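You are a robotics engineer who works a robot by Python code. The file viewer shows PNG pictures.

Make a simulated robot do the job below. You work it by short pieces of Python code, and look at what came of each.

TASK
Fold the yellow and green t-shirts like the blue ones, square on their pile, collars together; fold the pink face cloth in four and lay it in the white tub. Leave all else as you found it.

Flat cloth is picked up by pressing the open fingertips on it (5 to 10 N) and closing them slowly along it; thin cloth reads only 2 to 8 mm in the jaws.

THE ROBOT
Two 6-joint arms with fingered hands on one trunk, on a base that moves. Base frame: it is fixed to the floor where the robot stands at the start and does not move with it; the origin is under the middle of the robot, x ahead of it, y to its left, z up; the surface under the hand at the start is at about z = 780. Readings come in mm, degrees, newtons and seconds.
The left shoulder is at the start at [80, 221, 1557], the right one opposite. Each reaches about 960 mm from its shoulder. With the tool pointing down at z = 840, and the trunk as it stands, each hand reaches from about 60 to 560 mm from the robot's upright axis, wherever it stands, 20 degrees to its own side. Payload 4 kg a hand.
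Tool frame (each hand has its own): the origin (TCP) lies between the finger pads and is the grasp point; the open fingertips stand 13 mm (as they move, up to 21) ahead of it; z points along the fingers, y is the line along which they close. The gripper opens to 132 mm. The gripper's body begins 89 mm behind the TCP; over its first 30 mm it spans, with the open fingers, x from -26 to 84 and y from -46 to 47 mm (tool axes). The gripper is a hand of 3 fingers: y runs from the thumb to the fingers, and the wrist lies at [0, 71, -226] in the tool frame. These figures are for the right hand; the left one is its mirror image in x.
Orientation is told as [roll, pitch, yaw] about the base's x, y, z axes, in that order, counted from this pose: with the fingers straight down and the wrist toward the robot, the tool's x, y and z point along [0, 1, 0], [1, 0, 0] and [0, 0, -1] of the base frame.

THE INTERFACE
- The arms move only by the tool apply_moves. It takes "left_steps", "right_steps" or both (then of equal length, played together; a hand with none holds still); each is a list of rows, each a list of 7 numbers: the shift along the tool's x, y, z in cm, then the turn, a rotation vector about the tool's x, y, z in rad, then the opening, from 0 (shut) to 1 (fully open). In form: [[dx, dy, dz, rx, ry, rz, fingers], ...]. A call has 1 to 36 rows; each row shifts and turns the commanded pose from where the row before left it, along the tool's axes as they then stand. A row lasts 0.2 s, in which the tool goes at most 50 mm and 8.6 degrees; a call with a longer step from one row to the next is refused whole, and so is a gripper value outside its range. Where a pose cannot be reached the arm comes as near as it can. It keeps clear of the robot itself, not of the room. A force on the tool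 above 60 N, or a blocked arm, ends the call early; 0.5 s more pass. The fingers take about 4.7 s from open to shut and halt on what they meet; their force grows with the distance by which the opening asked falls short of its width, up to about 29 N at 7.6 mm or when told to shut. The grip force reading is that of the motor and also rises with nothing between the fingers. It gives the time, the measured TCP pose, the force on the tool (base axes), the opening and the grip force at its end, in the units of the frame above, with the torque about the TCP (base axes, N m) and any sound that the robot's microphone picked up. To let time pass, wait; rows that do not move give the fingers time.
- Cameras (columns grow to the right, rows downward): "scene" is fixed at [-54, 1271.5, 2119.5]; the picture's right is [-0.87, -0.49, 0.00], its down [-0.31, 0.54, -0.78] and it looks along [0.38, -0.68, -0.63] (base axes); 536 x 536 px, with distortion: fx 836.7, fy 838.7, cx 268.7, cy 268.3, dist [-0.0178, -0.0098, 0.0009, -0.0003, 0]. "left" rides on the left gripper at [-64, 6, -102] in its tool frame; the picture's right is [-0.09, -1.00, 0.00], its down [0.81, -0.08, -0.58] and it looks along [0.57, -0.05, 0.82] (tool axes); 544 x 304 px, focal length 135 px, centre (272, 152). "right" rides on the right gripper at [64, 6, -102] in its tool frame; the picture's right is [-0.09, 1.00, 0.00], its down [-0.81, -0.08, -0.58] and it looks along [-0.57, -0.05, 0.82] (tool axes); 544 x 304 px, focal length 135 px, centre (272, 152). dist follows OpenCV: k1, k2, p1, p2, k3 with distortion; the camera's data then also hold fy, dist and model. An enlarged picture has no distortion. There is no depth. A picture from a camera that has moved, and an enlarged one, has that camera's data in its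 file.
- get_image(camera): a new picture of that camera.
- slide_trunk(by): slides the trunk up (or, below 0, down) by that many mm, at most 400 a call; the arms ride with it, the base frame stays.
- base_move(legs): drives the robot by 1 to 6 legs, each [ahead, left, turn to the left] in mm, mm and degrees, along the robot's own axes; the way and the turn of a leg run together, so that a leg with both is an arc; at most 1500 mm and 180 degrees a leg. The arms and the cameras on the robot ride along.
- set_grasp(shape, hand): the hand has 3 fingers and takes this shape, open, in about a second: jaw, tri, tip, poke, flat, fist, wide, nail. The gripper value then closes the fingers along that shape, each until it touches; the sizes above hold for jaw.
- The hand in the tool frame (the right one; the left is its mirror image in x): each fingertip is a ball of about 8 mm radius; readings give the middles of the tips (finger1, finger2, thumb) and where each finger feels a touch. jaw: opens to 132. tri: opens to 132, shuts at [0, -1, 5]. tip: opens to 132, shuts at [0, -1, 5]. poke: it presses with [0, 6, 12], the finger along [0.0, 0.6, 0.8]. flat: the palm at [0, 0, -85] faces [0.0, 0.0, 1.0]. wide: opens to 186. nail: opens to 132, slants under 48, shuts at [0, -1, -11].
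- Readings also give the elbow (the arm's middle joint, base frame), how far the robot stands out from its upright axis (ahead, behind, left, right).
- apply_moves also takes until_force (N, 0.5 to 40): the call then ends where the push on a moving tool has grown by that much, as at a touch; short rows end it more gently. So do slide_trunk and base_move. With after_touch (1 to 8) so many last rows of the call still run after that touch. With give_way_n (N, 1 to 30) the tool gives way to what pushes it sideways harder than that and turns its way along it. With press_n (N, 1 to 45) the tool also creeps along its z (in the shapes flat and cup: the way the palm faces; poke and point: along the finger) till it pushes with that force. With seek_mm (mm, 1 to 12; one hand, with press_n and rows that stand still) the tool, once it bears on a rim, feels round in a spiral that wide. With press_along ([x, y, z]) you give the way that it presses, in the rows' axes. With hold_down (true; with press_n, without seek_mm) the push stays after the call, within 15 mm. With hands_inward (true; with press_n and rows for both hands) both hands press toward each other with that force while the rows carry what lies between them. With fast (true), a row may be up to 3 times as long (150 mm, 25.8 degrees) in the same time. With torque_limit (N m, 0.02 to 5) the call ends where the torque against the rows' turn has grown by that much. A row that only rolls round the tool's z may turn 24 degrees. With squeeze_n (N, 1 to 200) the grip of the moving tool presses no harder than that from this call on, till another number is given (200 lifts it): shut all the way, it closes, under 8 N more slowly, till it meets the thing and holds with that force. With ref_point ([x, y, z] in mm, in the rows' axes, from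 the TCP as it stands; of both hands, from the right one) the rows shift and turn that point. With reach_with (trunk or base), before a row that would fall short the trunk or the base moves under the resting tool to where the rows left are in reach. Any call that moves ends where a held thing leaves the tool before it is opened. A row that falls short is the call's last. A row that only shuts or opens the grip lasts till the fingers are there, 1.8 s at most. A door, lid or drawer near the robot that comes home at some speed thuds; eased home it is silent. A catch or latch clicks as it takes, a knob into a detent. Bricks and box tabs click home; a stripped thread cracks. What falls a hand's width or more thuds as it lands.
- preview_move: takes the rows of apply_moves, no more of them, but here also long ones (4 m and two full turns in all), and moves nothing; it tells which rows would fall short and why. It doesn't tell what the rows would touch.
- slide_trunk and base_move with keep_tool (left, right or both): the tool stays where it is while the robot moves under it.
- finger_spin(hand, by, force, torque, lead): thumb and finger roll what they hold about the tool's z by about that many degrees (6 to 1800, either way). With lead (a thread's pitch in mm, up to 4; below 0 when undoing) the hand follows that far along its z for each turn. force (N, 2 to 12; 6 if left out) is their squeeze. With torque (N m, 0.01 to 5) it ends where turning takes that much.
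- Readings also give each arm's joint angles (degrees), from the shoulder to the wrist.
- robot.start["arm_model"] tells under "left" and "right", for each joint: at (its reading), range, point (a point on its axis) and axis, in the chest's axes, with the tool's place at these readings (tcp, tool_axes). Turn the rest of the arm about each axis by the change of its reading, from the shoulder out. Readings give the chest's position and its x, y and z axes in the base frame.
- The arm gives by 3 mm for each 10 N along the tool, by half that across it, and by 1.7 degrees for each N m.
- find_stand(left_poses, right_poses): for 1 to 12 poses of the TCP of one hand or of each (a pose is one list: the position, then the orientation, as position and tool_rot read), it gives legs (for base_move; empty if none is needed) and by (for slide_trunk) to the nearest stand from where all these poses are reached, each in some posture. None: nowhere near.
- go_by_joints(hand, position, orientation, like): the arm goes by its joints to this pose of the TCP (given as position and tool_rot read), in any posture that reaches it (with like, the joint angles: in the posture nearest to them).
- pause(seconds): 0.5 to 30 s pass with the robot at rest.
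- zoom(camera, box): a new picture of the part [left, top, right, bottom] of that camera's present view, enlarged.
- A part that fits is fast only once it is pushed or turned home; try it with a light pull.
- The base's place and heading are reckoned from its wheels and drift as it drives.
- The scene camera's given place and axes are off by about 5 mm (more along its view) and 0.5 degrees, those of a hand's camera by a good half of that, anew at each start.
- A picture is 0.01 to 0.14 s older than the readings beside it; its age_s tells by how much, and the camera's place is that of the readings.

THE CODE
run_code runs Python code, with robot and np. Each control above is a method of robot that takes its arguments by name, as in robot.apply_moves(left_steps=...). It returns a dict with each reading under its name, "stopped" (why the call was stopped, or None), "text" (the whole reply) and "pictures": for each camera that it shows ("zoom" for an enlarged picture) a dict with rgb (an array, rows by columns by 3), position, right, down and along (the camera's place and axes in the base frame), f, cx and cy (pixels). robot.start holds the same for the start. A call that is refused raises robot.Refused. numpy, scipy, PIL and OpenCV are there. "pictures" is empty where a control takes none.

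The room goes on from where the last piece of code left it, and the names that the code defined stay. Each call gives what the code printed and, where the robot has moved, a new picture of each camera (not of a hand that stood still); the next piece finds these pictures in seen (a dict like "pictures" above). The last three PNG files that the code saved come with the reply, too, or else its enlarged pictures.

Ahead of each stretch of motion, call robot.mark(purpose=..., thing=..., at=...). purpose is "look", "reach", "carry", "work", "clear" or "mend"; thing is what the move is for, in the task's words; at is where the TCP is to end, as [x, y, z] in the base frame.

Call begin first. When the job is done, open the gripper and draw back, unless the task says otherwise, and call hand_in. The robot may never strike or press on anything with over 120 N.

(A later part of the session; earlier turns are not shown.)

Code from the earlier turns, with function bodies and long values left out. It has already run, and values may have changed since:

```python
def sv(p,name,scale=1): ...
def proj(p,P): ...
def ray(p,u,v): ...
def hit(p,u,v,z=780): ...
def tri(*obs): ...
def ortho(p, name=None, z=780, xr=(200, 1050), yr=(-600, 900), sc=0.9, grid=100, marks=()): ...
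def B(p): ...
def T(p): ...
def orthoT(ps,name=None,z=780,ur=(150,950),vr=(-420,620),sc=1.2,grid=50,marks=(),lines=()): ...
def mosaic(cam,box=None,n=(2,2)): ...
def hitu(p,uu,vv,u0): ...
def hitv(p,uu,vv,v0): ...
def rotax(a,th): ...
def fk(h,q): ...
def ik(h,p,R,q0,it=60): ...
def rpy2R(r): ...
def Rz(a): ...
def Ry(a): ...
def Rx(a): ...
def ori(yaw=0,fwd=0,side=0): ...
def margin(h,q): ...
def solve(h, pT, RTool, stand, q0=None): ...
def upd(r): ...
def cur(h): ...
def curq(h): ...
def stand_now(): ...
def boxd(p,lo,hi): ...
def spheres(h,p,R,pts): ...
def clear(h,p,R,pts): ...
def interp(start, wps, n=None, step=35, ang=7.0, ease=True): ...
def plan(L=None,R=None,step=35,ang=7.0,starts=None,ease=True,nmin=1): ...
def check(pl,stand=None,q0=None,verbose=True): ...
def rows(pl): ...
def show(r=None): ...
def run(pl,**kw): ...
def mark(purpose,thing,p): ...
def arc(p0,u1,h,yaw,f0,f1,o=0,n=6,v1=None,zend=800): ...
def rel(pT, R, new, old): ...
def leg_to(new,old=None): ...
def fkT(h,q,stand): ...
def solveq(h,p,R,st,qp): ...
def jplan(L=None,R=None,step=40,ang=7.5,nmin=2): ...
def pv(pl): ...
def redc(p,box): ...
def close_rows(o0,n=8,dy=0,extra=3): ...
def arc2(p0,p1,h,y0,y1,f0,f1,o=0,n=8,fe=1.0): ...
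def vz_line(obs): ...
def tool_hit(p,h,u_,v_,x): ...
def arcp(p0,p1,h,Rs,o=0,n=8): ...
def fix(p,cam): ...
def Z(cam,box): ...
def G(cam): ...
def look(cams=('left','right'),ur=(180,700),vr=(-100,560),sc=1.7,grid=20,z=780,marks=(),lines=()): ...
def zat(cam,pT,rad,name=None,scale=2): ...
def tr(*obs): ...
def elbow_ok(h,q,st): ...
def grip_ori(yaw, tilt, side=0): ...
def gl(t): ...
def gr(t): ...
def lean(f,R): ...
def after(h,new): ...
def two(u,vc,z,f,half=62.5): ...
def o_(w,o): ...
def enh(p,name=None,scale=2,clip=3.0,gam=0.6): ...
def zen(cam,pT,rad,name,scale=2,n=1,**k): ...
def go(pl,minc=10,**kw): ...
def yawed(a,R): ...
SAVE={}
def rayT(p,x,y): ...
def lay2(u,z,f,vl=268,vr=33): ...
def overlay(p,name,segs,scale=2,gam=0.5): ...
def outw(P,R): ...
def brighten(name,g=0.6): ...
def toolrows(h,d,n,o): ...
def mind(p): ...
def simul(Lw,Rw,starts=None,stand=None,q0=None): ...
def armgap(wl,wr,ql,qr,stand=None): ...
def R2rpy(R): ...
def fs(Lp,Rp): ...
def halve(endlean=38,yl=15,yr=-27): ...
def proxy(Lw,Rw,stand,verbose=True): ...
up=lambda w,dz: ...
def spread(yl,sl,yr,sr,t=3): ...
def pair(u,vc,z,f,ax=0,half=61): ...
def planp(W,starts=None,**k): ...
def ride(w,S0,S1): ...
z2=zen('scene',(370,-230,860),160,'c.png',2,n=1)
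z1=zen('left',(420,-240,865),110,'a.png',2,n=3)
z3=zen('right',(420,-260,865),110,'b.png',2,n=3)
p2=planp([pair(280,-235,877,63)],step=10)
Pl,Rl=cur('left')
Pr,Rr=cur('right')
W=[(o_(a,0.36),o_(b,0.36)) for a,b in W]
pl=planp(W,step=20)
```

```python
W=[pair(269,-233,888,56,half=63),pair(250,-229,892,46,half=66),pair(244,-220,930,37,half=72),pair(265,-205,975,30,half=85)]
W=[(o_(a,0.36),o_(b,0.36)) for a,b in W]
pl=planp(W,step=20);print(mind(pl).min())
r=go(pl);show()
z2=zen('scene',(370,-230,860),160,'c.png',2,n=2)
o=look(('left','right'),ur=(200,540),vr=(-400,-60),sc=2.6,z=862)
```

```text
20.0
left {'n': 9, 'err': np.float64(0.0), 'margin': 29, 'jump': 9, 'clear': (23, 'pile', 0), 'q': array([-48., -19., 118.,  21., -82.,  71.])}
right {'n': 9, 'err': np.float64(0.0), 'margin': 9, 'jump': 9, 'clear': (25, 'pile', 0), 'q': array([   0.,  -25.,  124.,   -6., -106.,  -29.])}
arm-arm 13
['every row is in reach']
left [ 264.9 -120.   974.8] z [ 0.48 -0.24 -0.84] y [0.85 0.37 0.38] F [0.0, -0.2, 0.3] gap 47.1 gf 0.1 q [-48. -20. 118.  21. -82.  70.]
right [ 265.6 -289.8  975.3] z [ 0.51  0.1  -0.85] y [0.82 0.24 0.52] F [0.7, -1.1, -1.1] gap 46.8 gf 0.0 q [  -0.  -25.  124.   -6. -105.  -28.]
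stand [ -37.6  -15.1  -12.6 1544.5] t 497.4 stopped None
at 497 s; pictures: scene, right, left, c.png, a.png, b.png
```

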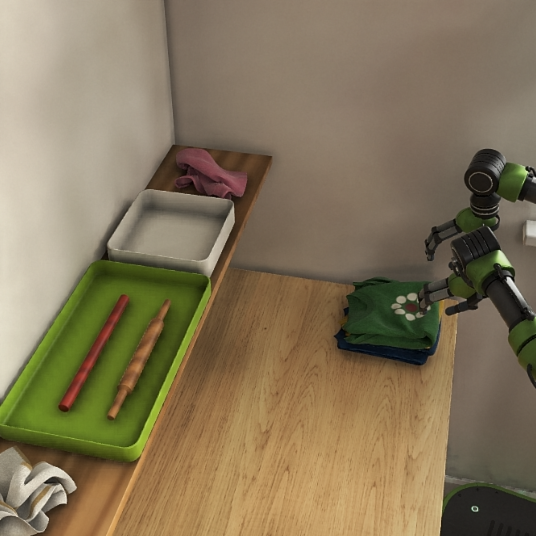

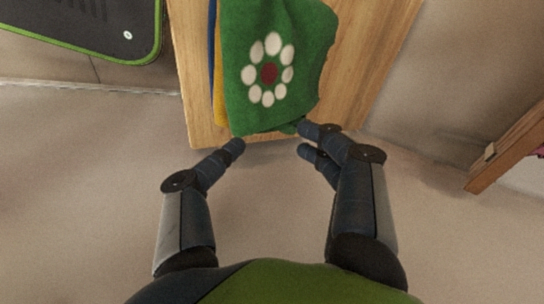

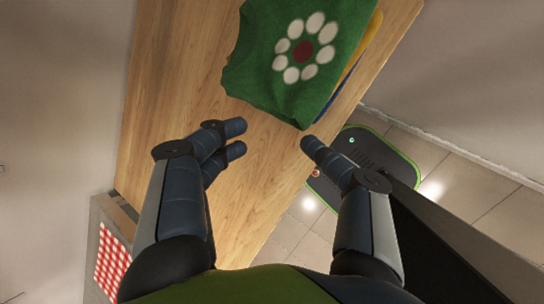

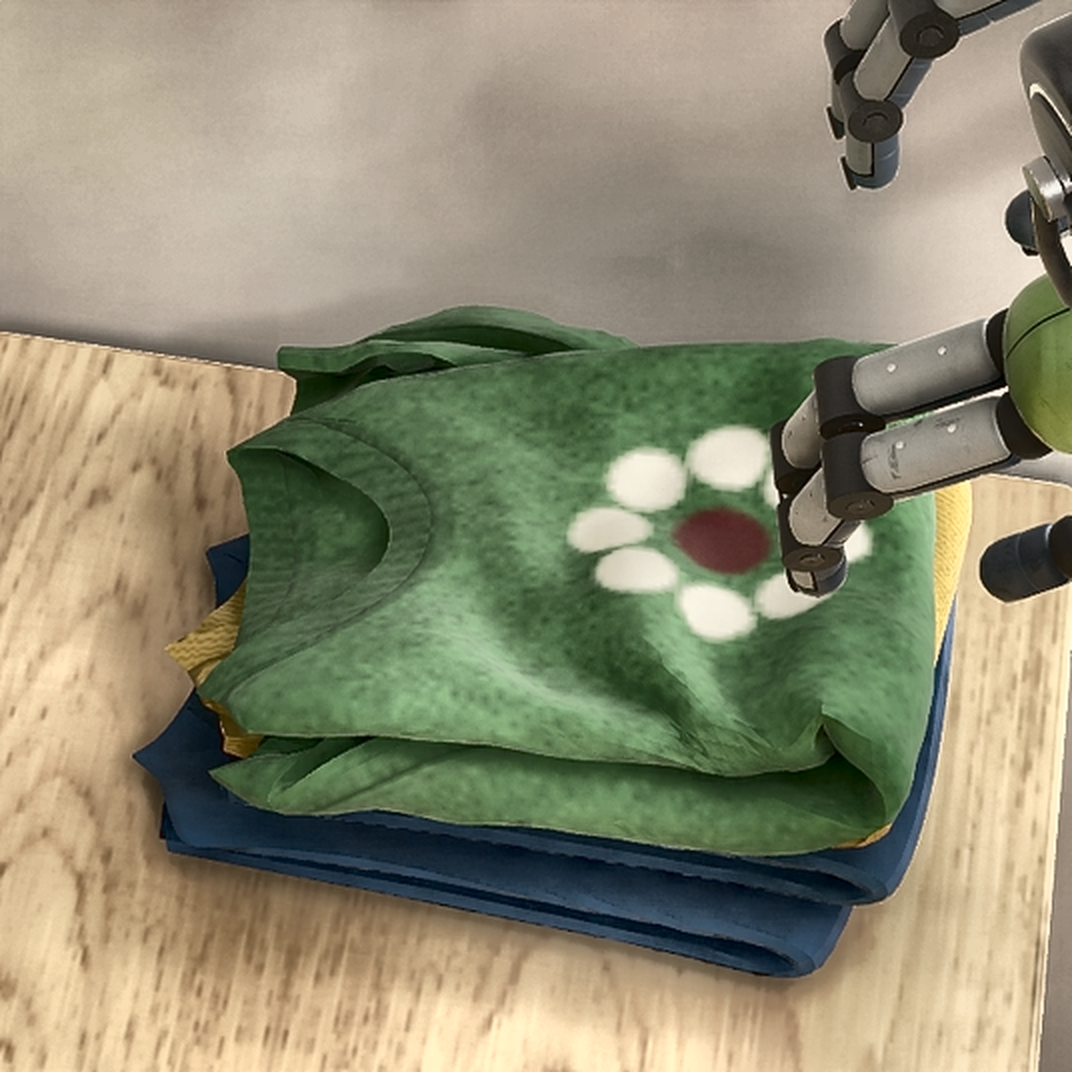

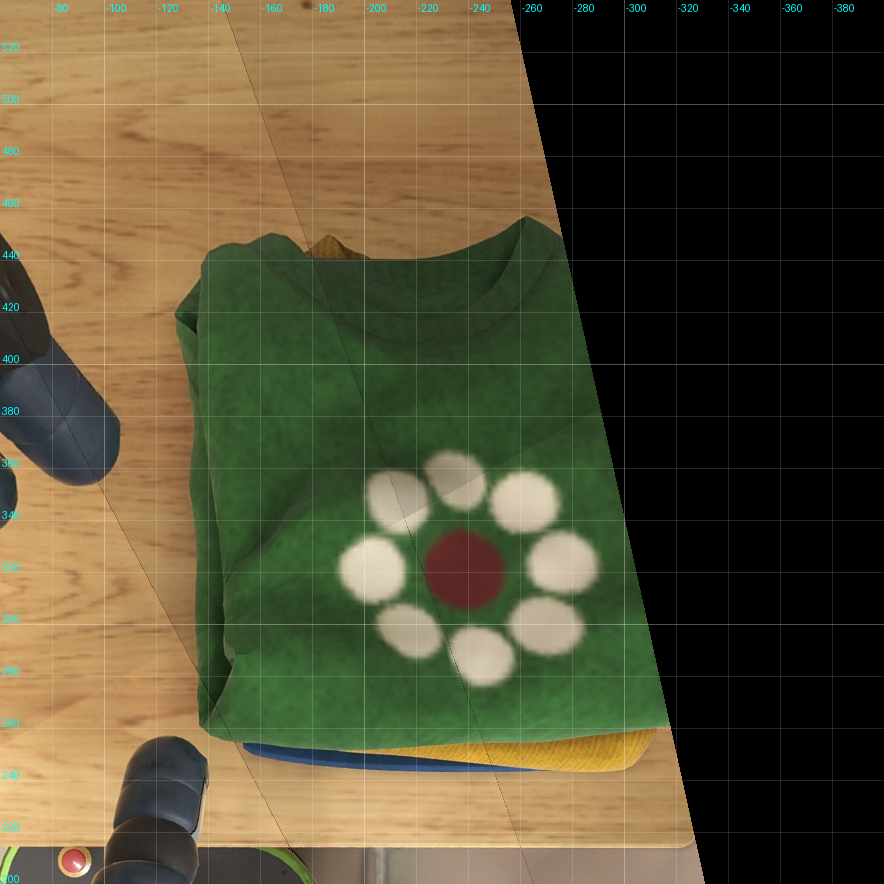

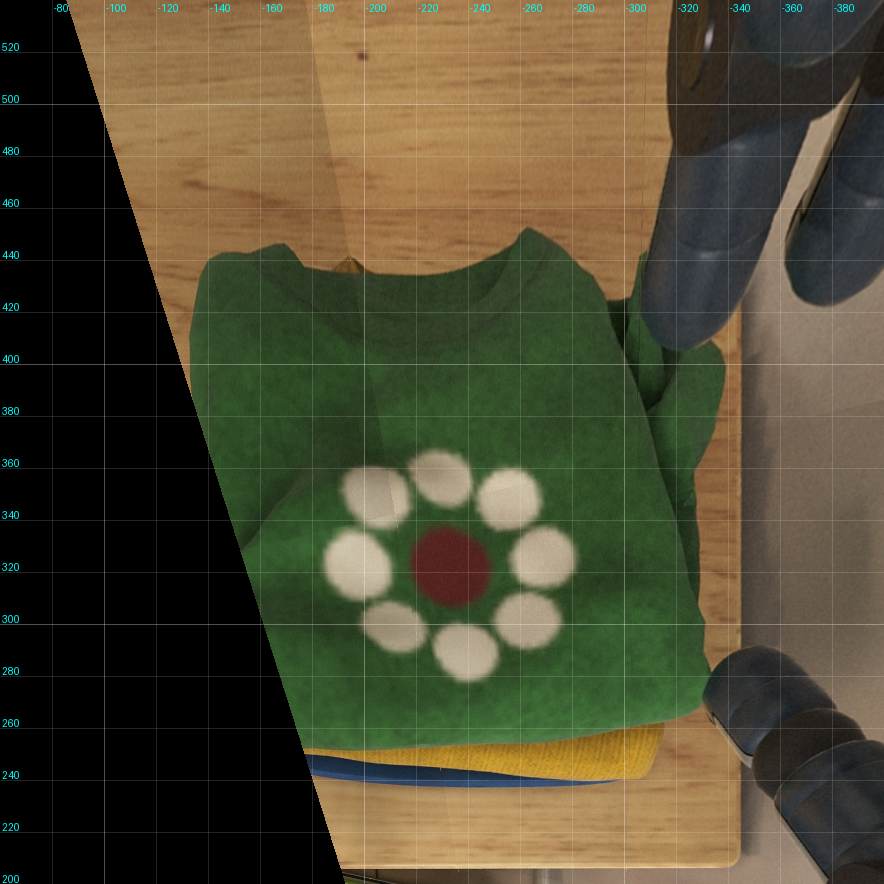

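```python
pL=mosaic('left',[200,0,400,150],(1,1))[0];pR=mosaic('right',[200,0,400,150],(1,1))[0]
def px(p,uvz): return proj(p,B(np.array([uvz],float)))[0]
# triangulate from ortho readings
def tro(a,b,z=862):
    X,e=tri((pL,*px(pL,(*a,z))),(pR,*px(pR,(*b,z))));return np.round(T(X)),np.round(e,1)
print('flower',tro((320.5,-238.5),(322,-233)))
print('far petal',tro((355,-235),(356,-229.5)))
print('left petal',tro((321,-203),(322.5,-197.5)))
print('neckR',tro((457,-262),(453,-263)))
print('neckL',tro((450,-165),(446.5,-168)))
z2=zen('scene',(790,-250,1150),125,'a.png',2,n=3)
for k in SAVE: print(k,SAVE[k]['rgb'].shape,np.round(T(SAVE[k]['position'])))
s=dict(SAVE['r_pink']);enh(s,'b.png',2)
z4=zen('scene',(800,-50,1160),170,'c.png',2,n=3)
```

```text
flower (array([ 315., -233.,  874.]), array([0.5, 0.5]))
far petal (array([ 348., -230.,  873.]), array([0.8, 0.8]))
left petal (array([ 316., -200.,  874.]), array([0.5, 0.5]))
neckR (array([ 462., -264.,  856.]), array([0.9, 0.9]))
neckL (array([ 457., -165.,  854.]), array([0.5, 0.5]))
r_tub (304, 544, 3) [ 411.  133. 1397.]
r_pink (304, 544, 3) [ 411.  133. 1397.]
r_full (304, 544, 3) [ 411.  133. 1397.]
s_tub (536, 536, 3) [ 309. 1234. 2120.]
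s_pink (536, 536, 3) [ 309. 1234. 2120.]
s_pile (536, 536, 3) [ 309. 1234. 2120.]
at 497 s; pictures: a.png, b.png, c.png
```

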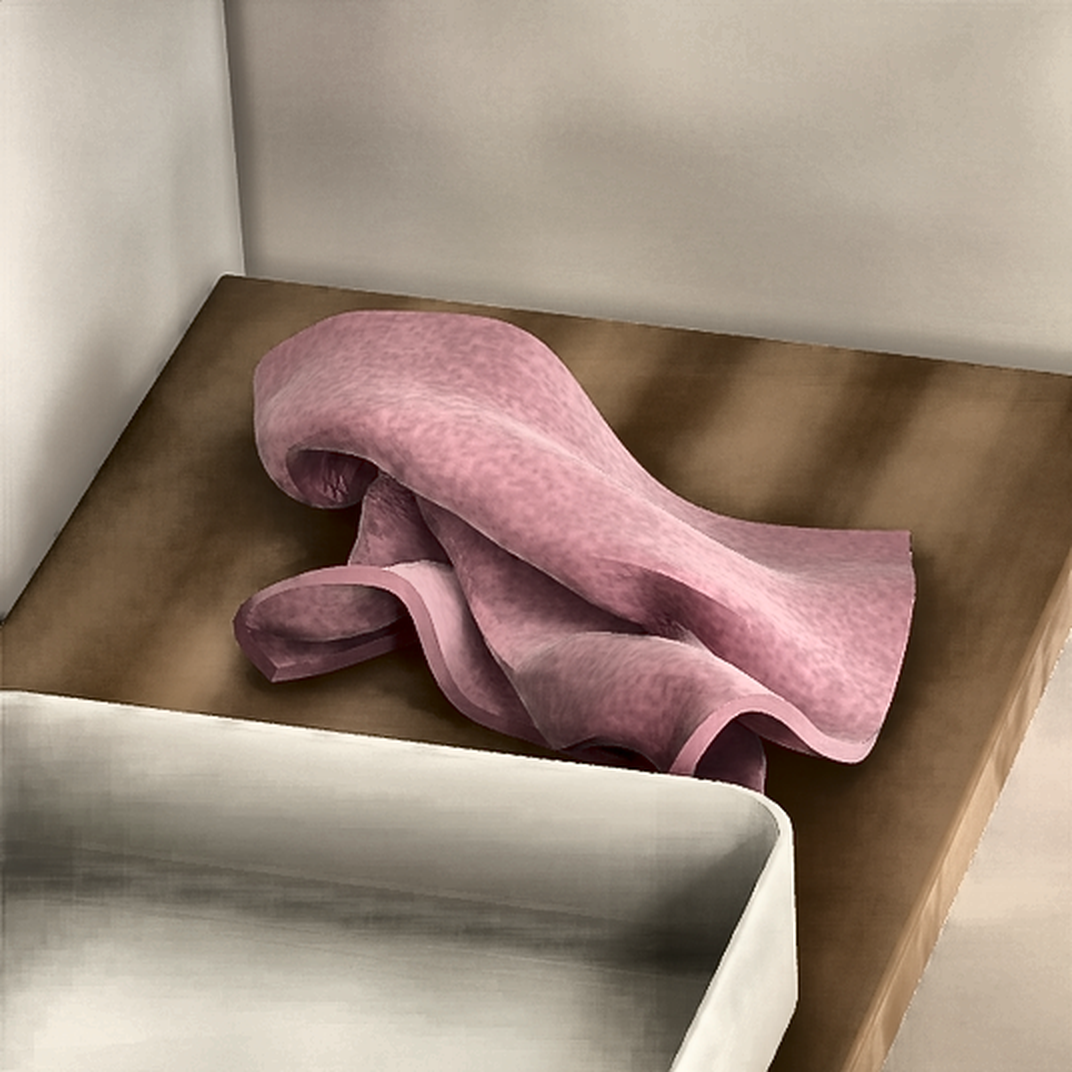

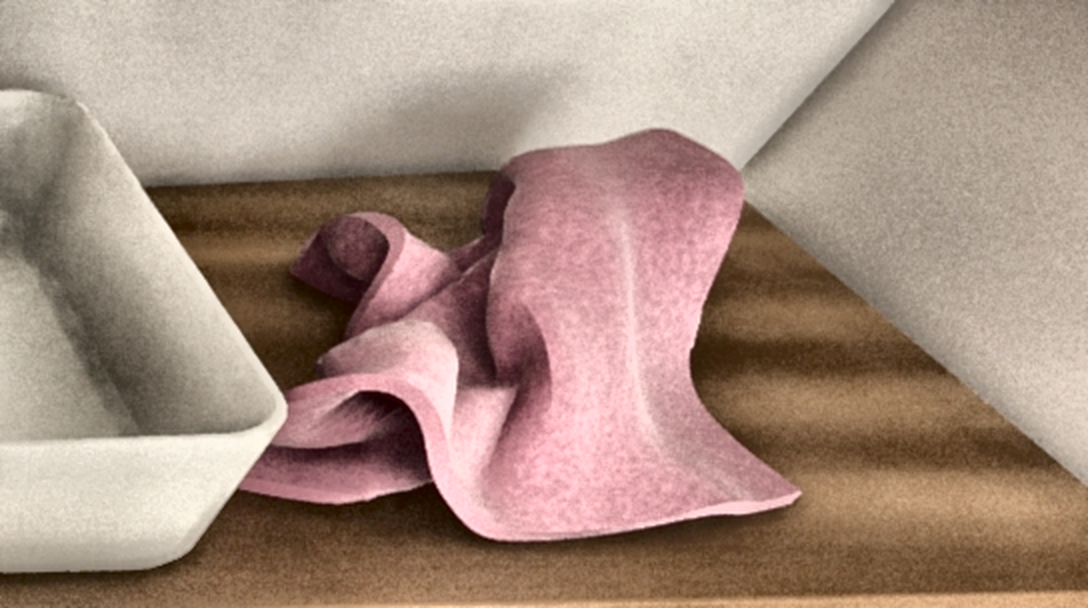

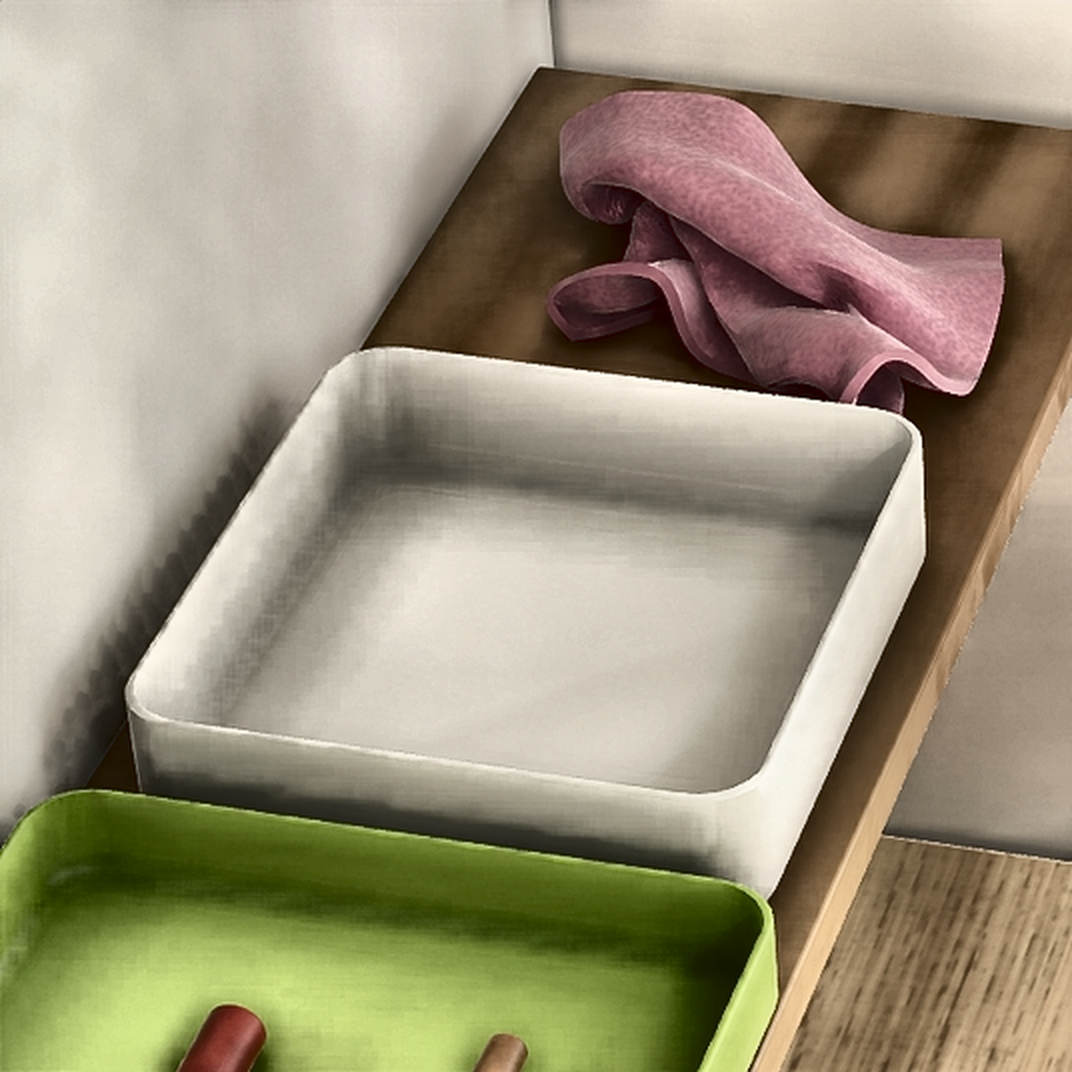

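```python
s['s']=2
print('A');PA=tr((s,800,494),(z2,911,533))
print('edge low');tr((s,490,538),(z2,858,762))
print('arch top');tr((s,370,378),(z2,745,698))
print('C');tr((s,291,272),(z2,274,681))
print('C arch');tr((s,362,213),(z2,350,567))
print('top');tr((s,655,130),(z2,480,316))
t=dict(SAVE['r_tub']);enh(t,'b.png',2);t['s']=2
orthoT([z4|{'s':1}],'a.png',z=1195,ur=(640,940),vr=(-200,120),sc=2.8,grid=20)
```

```text
A
[ 711. -290. 1138.] [0.7 0.7]
edge low
[ 701. -203. 1131.] [0.2 0.2]
arch top
[ 709. -139. 1185.] [2.7 2.7]
C
[ 839. -199. 1135.] [0.6 0.6]
C arch
[ 817. -193. 1171.] [2.7 2.7]
top
[ 803. -253. 1201.] [4.8 4.8]
at 497 s; pictures: b.png, a.png
```

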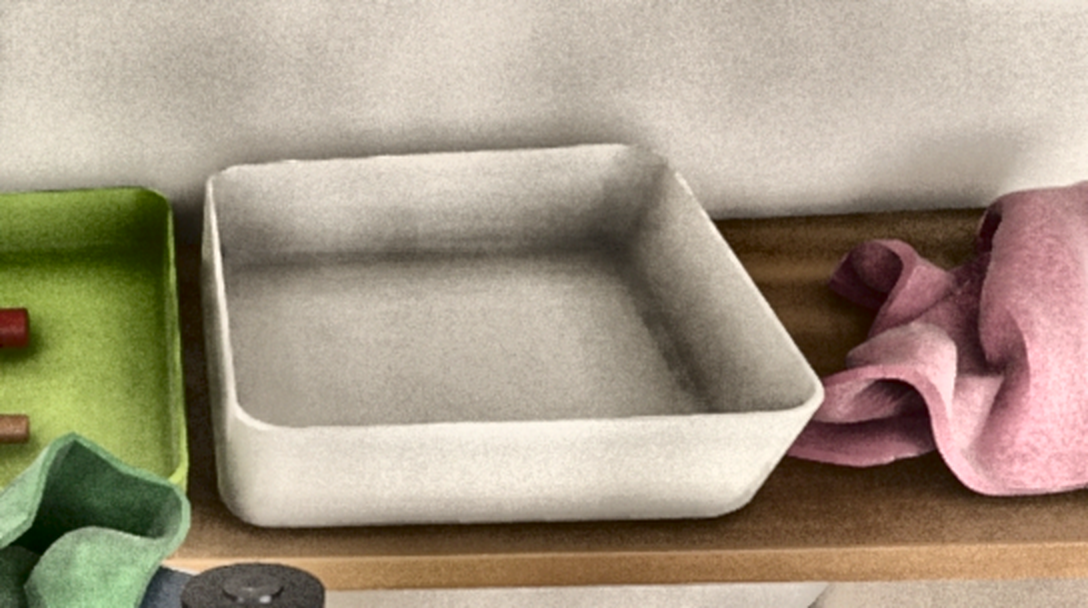

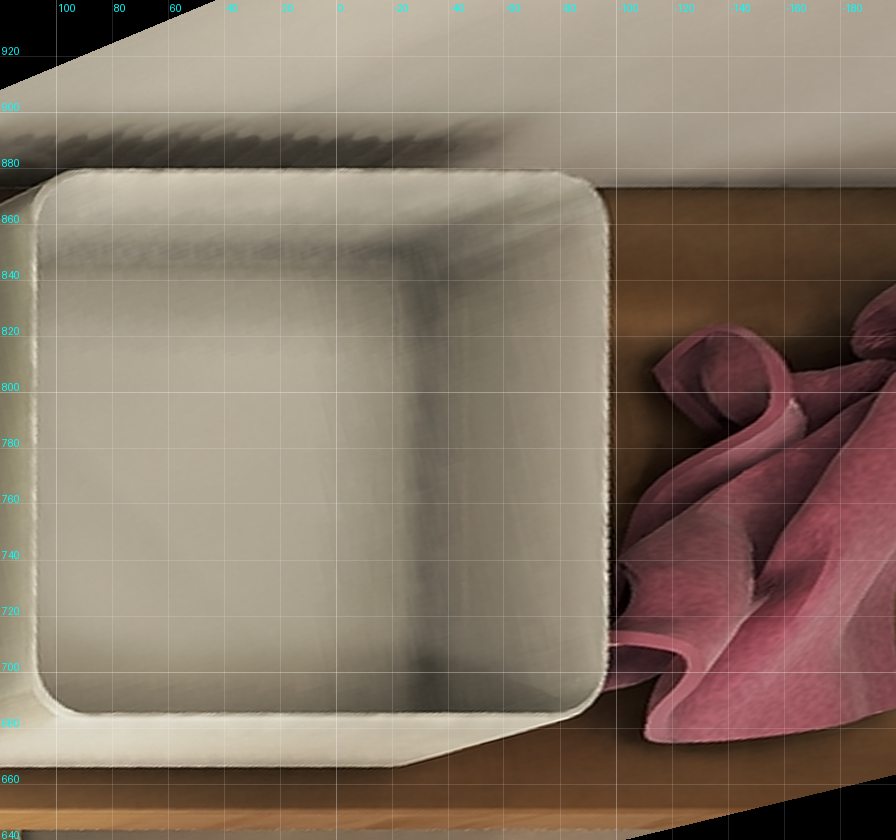

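```python
print('rim');tr((t,232,412),(z4,745,787));tr((t,818,392),(z4,912,425));tr((t,212,175),(z4,135,706))
RS=ori(90,0,6)
Lw=[((330,-170,975),ori(50,18,-4),0.7),((392,-255,930),ori(82,4,4),1.0),((403,-275,890),RS,1.0),((403,-275,864),RS,1.0)]
Rw=[((330,-280,1060),ori(16,38,4),0.36),((420,-268,1160),ori(22,44,2),0.36),((480,-262,1215),ori(26,44,0),0.36),((510,-260,1235),ori(28,42,0),0.36)]
pl,rs=simul(Lw,Rw);pv(pl)
```

```text
rim
[ 689.   93. 1188.] [0.7 0.7]
[ 693. -106. 1185.] [0.8 0.8]
[ 880.   88. 1180.] [2.3 2.3]
left {'n': 17, 'err': np.float64(0.2), 'margin': 29, 'jump': 6, 'clear': (34, 'pile', 17), 'q': array([-40.,  26.,  48.,  27., -49., 129.])}
right {'n': 17, 'err': np.float64(132.1), 'margin': 0, 'jump': 5, 'clear': (42, 'wallR', 0), 'q': array([ -16.,   21.,  122.,  -26., -115.,  -37.])}
arm-arm -9
mind 10.0
['left hand would fall short: row 10, 11, 12, 13, 14 (row 10: the arm would meet the other arm; short by 4.0 mm and 1.0 degrees; another posture of the arm reaches the last pose; with reach_with the robot looks for a place from which the rows are in reach)', 'right hand would fall short: row 7, 8, 9, 10, 11, 12, 13, 14, 15, 16, 17 (row 7: joint 5 at its end (1 is at the shoulder); short by 11.0 mm and 1.0 degrees; no clear posture reaches the last pose from here; it does with the base -200.0 mm ahead and 0.0 to the left; it does with the tool turned by [18.0, -22.0, 9.0] degrees about the base axes; with reach_with the robot looks for a place from which the rows are in reach)']
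at 497 s; pictures: scene
```

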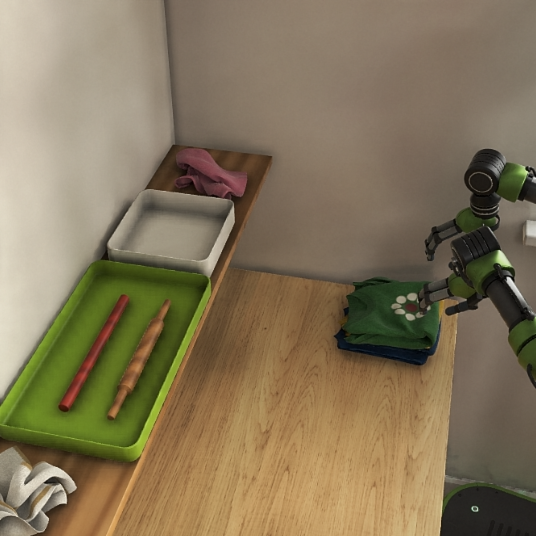

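```python
def reach(h,p,R,S,q0=None):
    a=solve(h,np.array(p,float),R,S,q0);c=clear(h,np.array(p,float),R,a[2])
    return f"e{a[1]:.0f} el{a[0][2]:.0f} p{a[0][4]:.0f} c{c[0]:.0f}{c[1][:5]}"
for S in ((0,-15,-12,1585),(30,-15,-12,1585),(60,-15,-12,1585),(90,-15,-12,1585),(60,-15,0,1585)):
    print(S)
    for yw in (0,35,60,90):
        print('  ',yw,[reach('right',(712,-280,1148),ori(yw,f,0),S) for f in (0,8,16)])
print(robot.start['arm_model']['right'].keys() if hasattr(robot.start['arm_model']['right'],'keys') else '')
print([j['range'] for j in robot.start['arm_model']['right']['joints']] if 'joints' in robot.start['arm_model']['right'] else '')
```

```text
(0, -15, -12, 1585)
   0 ['e54 el22 p-115 c48shelf', 'e22 el26 p-115 c47shelf', 'e0 el26 p-111 c46shelf']
   35 ['e41 el2 p-106 c48shelf', 'e17 el24 p-111 c47shelf', 'e0 el37 p-110 c46shelf']
   60 ['e29 el22 p-106 c48shelf', 'e0 el26 p-101 c47shelf', 'e0 el48 p-103 c46shelf']
   90 ['e0 el28 p-90 c48shelf', 'e0 el49 p-92 c47shelf', 'e0 el61 p-89 c46shelf']
(30, -15, -12, 1585)
   0 ['e37 el22 p-115 c48shelf', 'e4 el19 p-115 c47shelf', 'e47 el48 p-115 c46shelf']
   35 ['e18 el22 p-115 c48shelf', 'e6 el35 p-115 c47shelf', 'e11 el53 p-115 c46shelf']
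   60 ['e0 el22 p-105 c48shelf', 'e0 el47 p-109 c47shelf', 'e0 el60 p-108 c46shelf']
   90 ['e0 el48 p-98 c48shelf', 'e0 el61 p-96 c47shelf', 'e0 el70 p-93 c46shelf']
(60, -15, -12, 1585)
   0 ['e20 el20 p-115 c48shelf', 'e99 el47 p-115 c47shelf', 'e92 el61 p-115 c46shelf']
   35 ['e42 el31 p-115 c48shelf', 'e57 el52 p-115 c47shelf', 'e44 el65 p-115 c46shelf']
   60 ['e1 el46 p-115 c48shelf', 'e0 el60 p-114 c47shelf', 'e0 el71 p-112 c46shelf']
   90 ['e0 el61 p-102 c48shelf', 'e0 el71 p-99 c47shelf', 'e0 el79 p-96 c46shelf']
(90, -15, -12, 1585)
   0 ['e150 el46 p-115 c48shelf', 'e152 el62 p-115 c47shelf', 'e130 el72 p-115 c46shelf']
   35 ['e100 el51 p-115 c48shelf', 'e93 el64 p-115 c47shelf', 'e71 el74 p-115 c46shelf']
   60 ['e34 el59 p-115 c48shelf', 'e19 el70 p-115 c47shelf', 'e0 el79 p-115 c46shelf']
   90 ['e0 el71 p-106 c48shelf', 'e0 el80 p-102 c47shelf', 'e0 el87 p-98 c46shelf']
(60, -15, 0, 1585)
   0 ['e187 el55 p-115 c48shelf', 'e177 el69 p-115 c47shelf', 'e149 el78 p-115 c46shelf']
   35 ['e120 el58 p-115 c48shelf', 'e106 el70 p-115 c47shelf', 'e81 el80 p-115 c46shelf']
   60 ['e45 el66 p-115 c48shelf', 'e27 el76 p-115 c47shelf', 'e2 el84 p-115 c46shelf']
   90 ['e0 el76 p-107 c48shelf', 'e0 el84 p-103 c47shelf', 'e0 el91 p-98 c46shelf']
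dict_keys(['at', 'range', 'point', 'axis', 'slides', 'tcp', 'tool_axes'])
at 497 s; pictures: none, as the robot has not moved
```

```python
RS=ori(88,0,6)
Rw=[((320,-282,965),ori(45,20,5),0.7),((385,-276,925),ori(78,6,6),1.0),((403,-275,890),RS,1.0),((403,-275,864),RS,1.0)]
Lc=cur('left')
Lw=[((275,-90,980),ori(28,30,-14),0.36),((285,-50,985),ori(34,30,-14),0.36),((290,-30,988),ori(38,30,-14),0.36),((292,-20,990),ori(40,30,-14),0.36)]
pl,rs=simul([(Lc[0],Lc[1],0.36)]*4,Rw);pl.pop('left');pv(pl)
```

```text
left {'n': 14, 'err': np.float64(0.0), 'margin': 29, 'jump': 0, 'clear': (139, 'pile', 0), 'q': array([-48., -19., 118.,  22., -82.,  71.])}
right {'n': 14, 'err': np.float64(0.0), 'margin': 6, 'jump': 7, 'clear': (34, 'pile', 14), 'q': array([-15.,   6.,  76., -34., -87., -82.])}
arm-arm 24
mind 46.0
['every row is in reach']
at 497 s; pictures: scene
```

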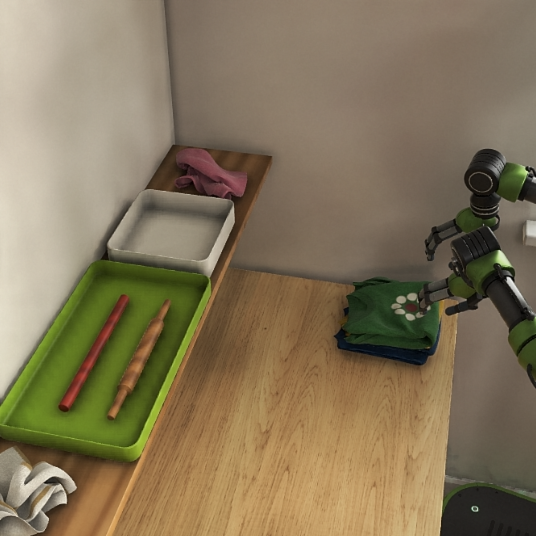

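```python
mark('work','green t-shirt',(403,-279,868))
r=go(pl);show()
z2=zen('scene',(370,-230,860),160,'c.png',2,n=2)
z3=zen('right',(403,-265,860),110,'b.png',2,n=2)
```

```text
right {'n': 14, 'err': np.float64(0.0), 'margin': 6, 'jump': 7, 'clear': (34, 'pile', 14), 'q': array([-15.,   6.,  76., -34., -87., -82.])}
['every row is in reach']
left [ 265.2 -119.8  974.6] z [ 0.49 -0.24 -0.84] y [0.85 0.37 0.38] F [-0.2, -0.1, 0.5] gap 47.1 gf 0.0 q [-48. -20. 118.  21. -82.  71.]
right [ 402.5 -274.6  863.5] z [-0.01  0.1  -0.99] y [0.03 0.99 0.1 ] F [1.1, 0.1, 0.6] gap 131.7 gf 0.0 q [-16.   6.  77. -34. -87. -82.]
stand [ -37.6  -15.1  -12.6 1544.5] t 500.7 stopped None
Traceback (most recent call last):
  File "code254", line 3, in <module>
    z2=zen('scene',(370,-230,860),160,'c.png',2,n=2)
  File "code83", line 9, in zen
    zs=[zat(cam,pT,rad) for i in range(n)];z=zs[0];z['rgb']=np.mean([q['rgb'] for q in zs],0);z['s']=scale;enh(z,name,scale,**k);z['rgb']=z['rgb'].astype(np.uint8);return z
        ~~~^^^^^^^^^^^^
  File "code58", line 29, in zat
    z=Z(cam,box);z['s']=scale
  File "code58", line 11, in Z
    def Z(cam,box): return fix(robot.zoom(camera=cam,box=list(map(int,box)))['pictures']['zoom'],cam)
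                               ~~~~~~~~~~^^^^^^^^^^^^^^^^^^^^^^^^^^^^^^^^^^^
Refused: 6650381 is not a number from 0 to 536
at 501 s; pictures: scene, right
```

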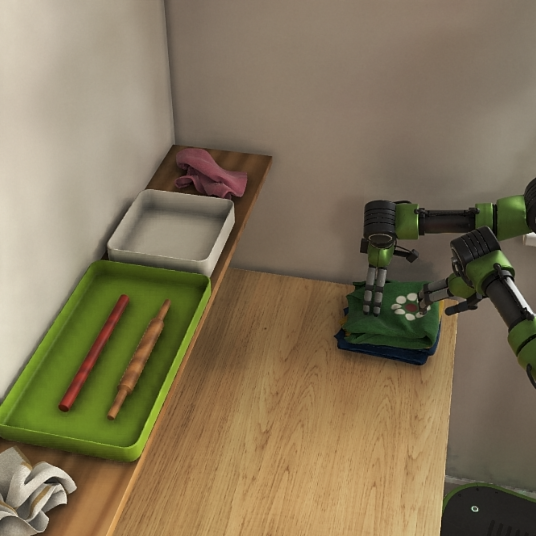

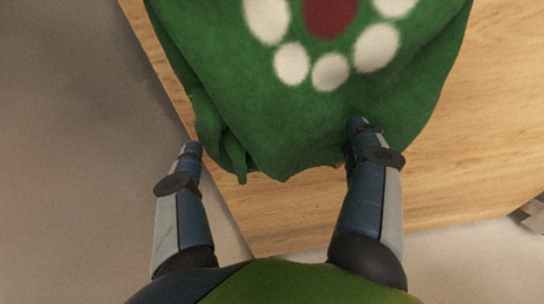

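```python
RSQ=RS.copy()
raw=robot.get_image(camera='scene')['pictures']['scene']
Araw=np.array([raw[k] for k in ('right','down','along')]).T
for p in (z4,z2,SAVE['s_tub'],SAVE['s_pile']):
    Af=np.array([p[k] for k in ('right','down','along')]).T
    Rr_=Af@np.linalg.inv(Araw);print(np.round(np.degrees(Rotation.from_matrix(Rr_).as_rotvec()),3) if 'Rotation' in globals() else Rr_, p['cx'],p['cy'])
```

```text
[[ 0.99999463 -0.00101512 -0.00311618]
 [ 0.00102595  0.99999343  0.00347604]
 [ 0.00311263 -0.00347921  0.9999891 ]] 569.5 420.7
[[ 0.99999463 -0.00101512 -0.00311618]
 [ 0.00102595  0.99999343  0.00347604]
 [ 0.00311263 -0.00347921  0.9999891 ]] 557.7 713.4
[[ 0.99999463 -0.00101512 -0.00311618]
 [ 0.00102595  0.99999343  0.00347604]
 [ 0.00311263 -0.00347921  0.9999891 ]] 571.6 426.9
[[ 0.99999463 -0.00101512 -0.00311618]
 [ 0.00102595  0.99999343  0.00347604]
 [ 0.00311263 -0.00347921  0.9999891 ]] -164.8 93.0
at 502 s; pictures: none, as the robot has not moved
```

```python
RS=Rr_.copy();RS_SCENE=RS.copy()
zs=zen('scene',(370,-230,860),160,'c.png',2,n=2)
z3=zen('right',(403,-265,860),110,'b.png',2,n=2)
```

```text
at 502 s; pictures: c.png, b.png
```

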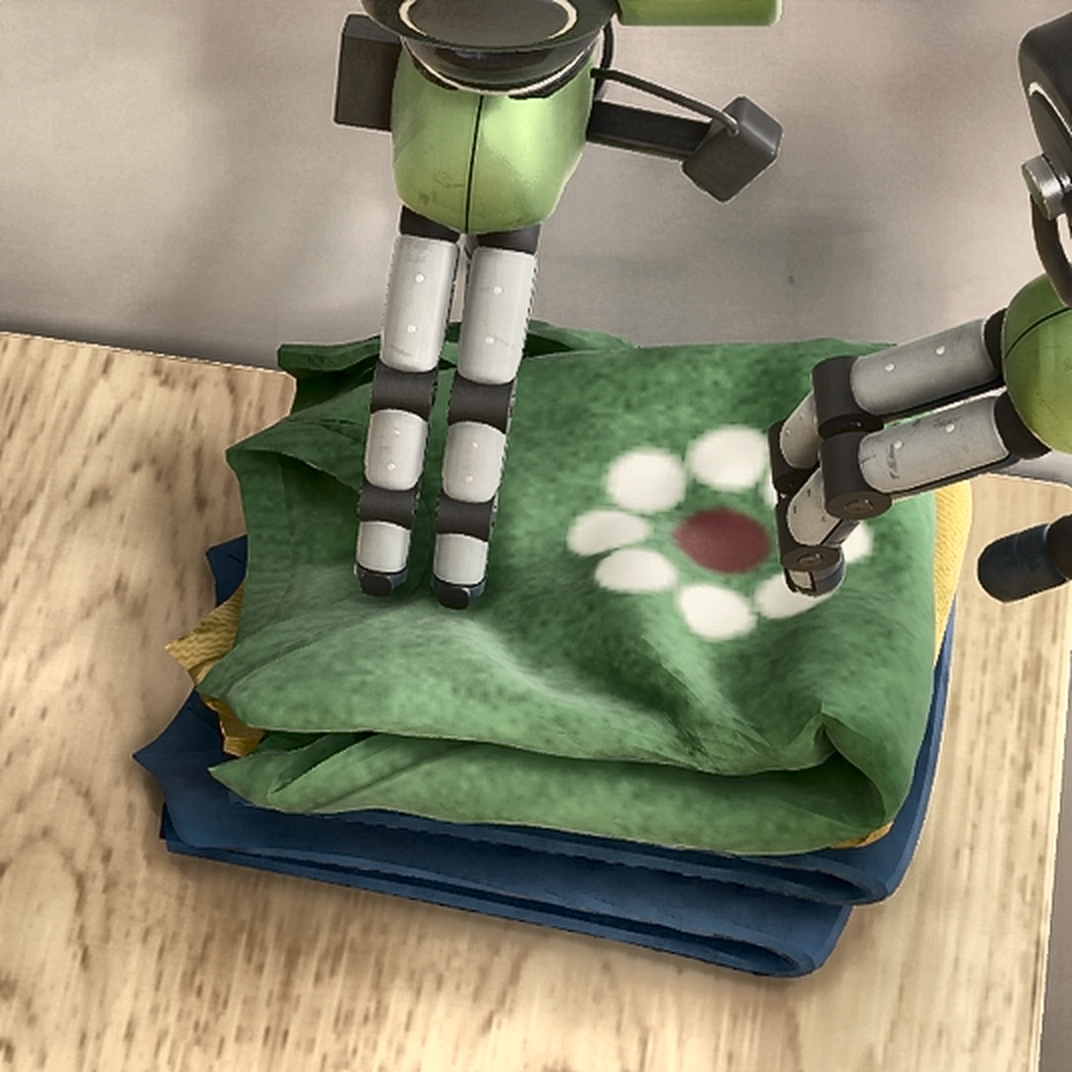

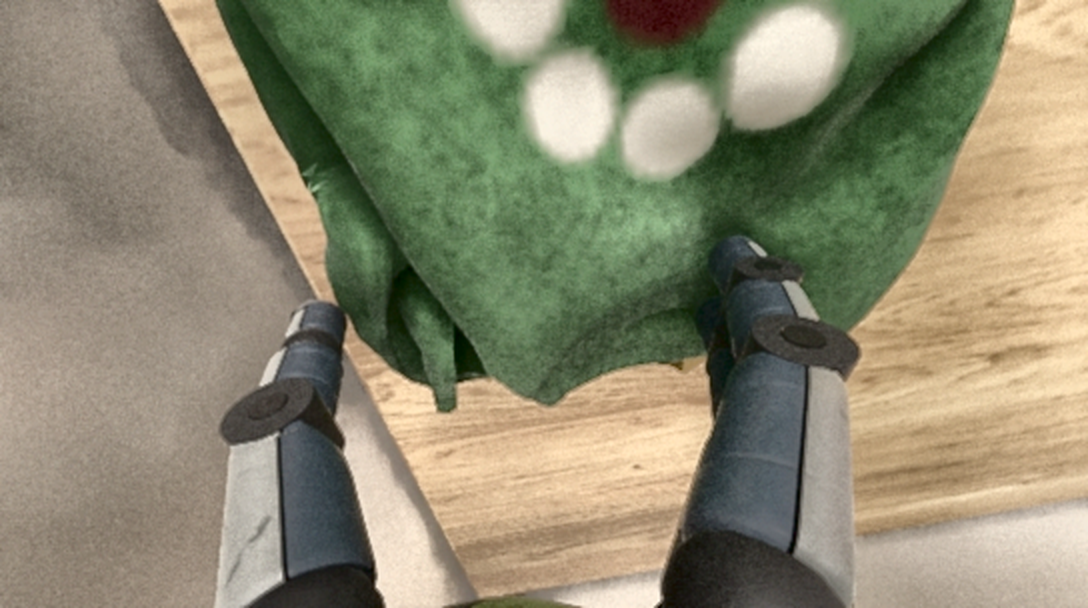

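```python
pl=plan(R=[((403,-280,864),RSQ,0.69)],nmin=7)
r=go(pl);show()
zs=zen('scene',(370,-230,860),160,'c.png',2,n=2)
z3=zen('right',(403,-265,860),110,'b.png',2,n=2)
```

```text
right {'n': 7, 'err': np.float64(0.0), 'margin': 28, 'jump': 0, 'clear': (33, 'pile', 0), 'q': array([-15.,   6.,  76., -34., -86., -83.])}
['every row is in reach']
left [ 265.4 -119.9  974.6] z [ 0.49 -0.24 -0.84] y [0.85 0.37 0.38] F [-0.1, -0.1, 0.3] gap 47.1 gf 0.1 q [-48. -20. 118.  21. -82.  71.]
right [ 402.9 -279.4  864.2] z [ 0.    0.11 -0.99] y [0.04 0.99 0.11] F [0.7, -0.5, 0.7] gap 91.5 gf 0.0 q [-15.   6.  77. -34. -87. -82.]
stand [ -37.6  -15.1  -12.6 1544.5] t 504.7 stopped None
at 505 s; pictures: scene, right, c.png, b.png
```

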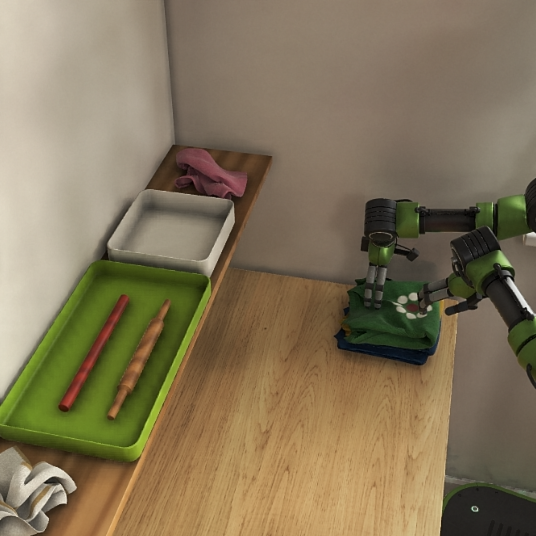

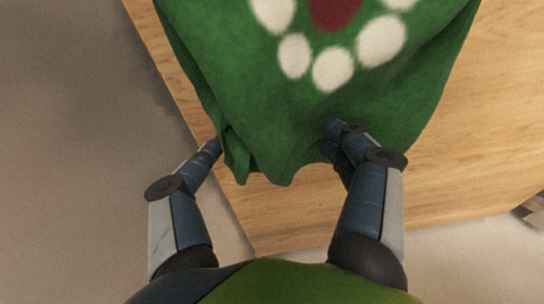

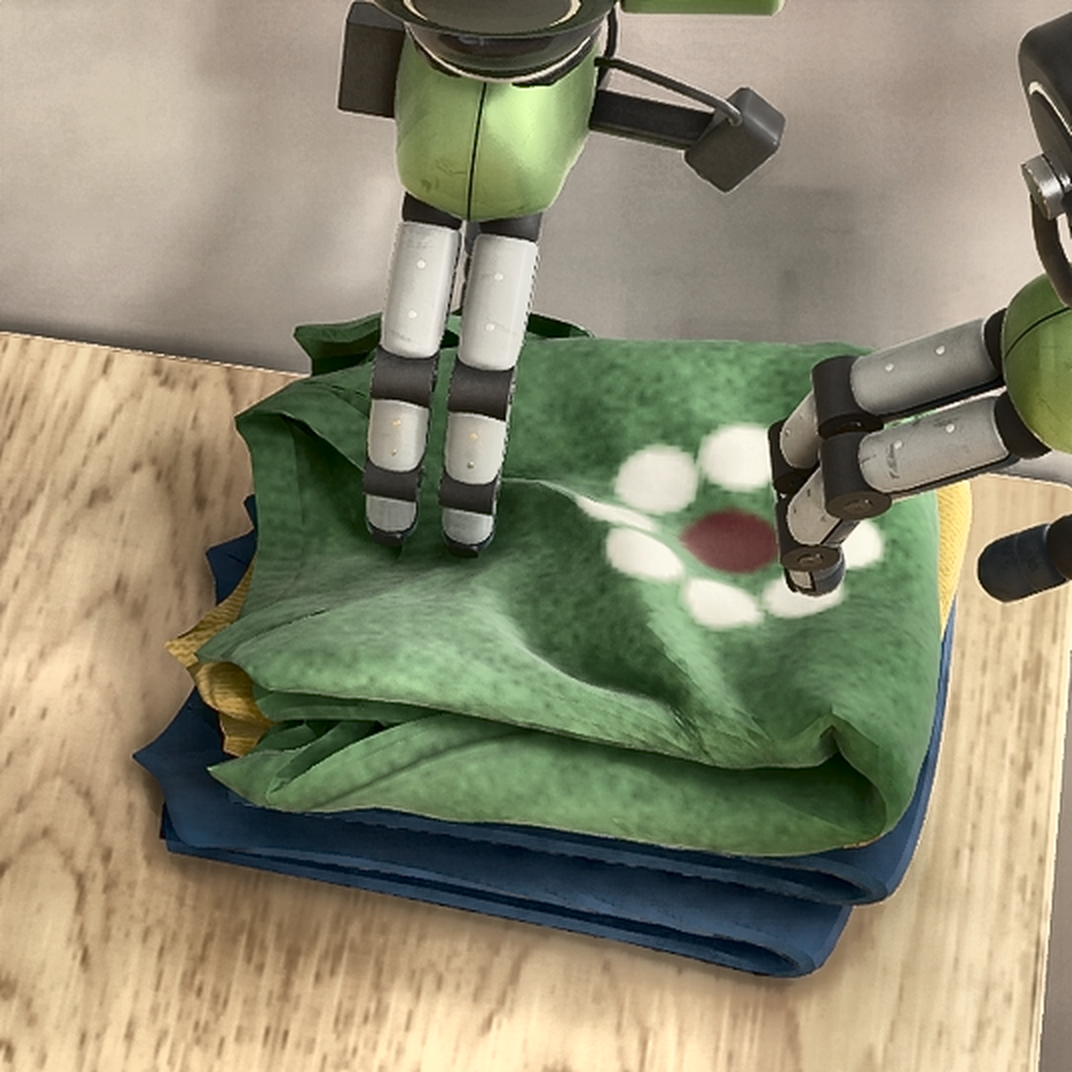

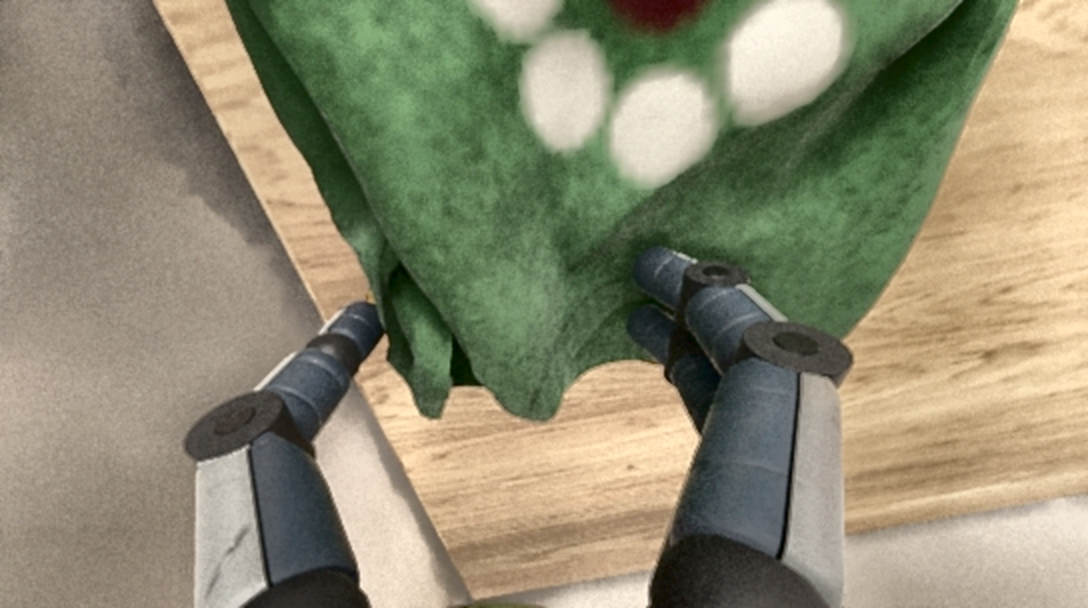

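```python
mark('reach','pink face cloth',(712,-280,1150))
pl=plan(R=[((403,-281,895),RSQ,0.72),((430,-268,1000),ori(82,14,3),0.72)],step=30)
r=go(pl);show()
zs=zen('scene',(370,-230,860),160,'c.png',2,n=2)
o=look(('right','left'),ur=(200,540),vr=(-400,-60),sc=2.6,z=860)
```

```text
right {'n': 6, 'err': np.float64(0.0), 'margin': 15, 'jump': 6, 'clear': (34, 'pile', 0), 'q': array([ -18.,    3.,  102.,  -38., -100.,  -80.])}
['every row is in reach']
left [ 265.5 -119.9  974.6] z [ 0.49 -0.24 -0.84] y [0.85 0.37 0.38] F [-0.1, 0.0, 0.4] gap 47.1 gf 0.0 q [-48. -20. 118.  21. -82.  71.]
right [ 430.2 -268.4 1000. ] z [ 0.24  0.05 -0.97] y [0.13 0.99 0.09] F [0.5, -0.4, -1.0] gap 95.7 gf 0.0 q [ -18.    2.  103.  -38. -100.  -80.]
stand [ -37.6  -15.1  -12.6 1544.5] t 506.7 stopped None
at 507 s; pictures: scene, right, c.png, a.png, b.png
```

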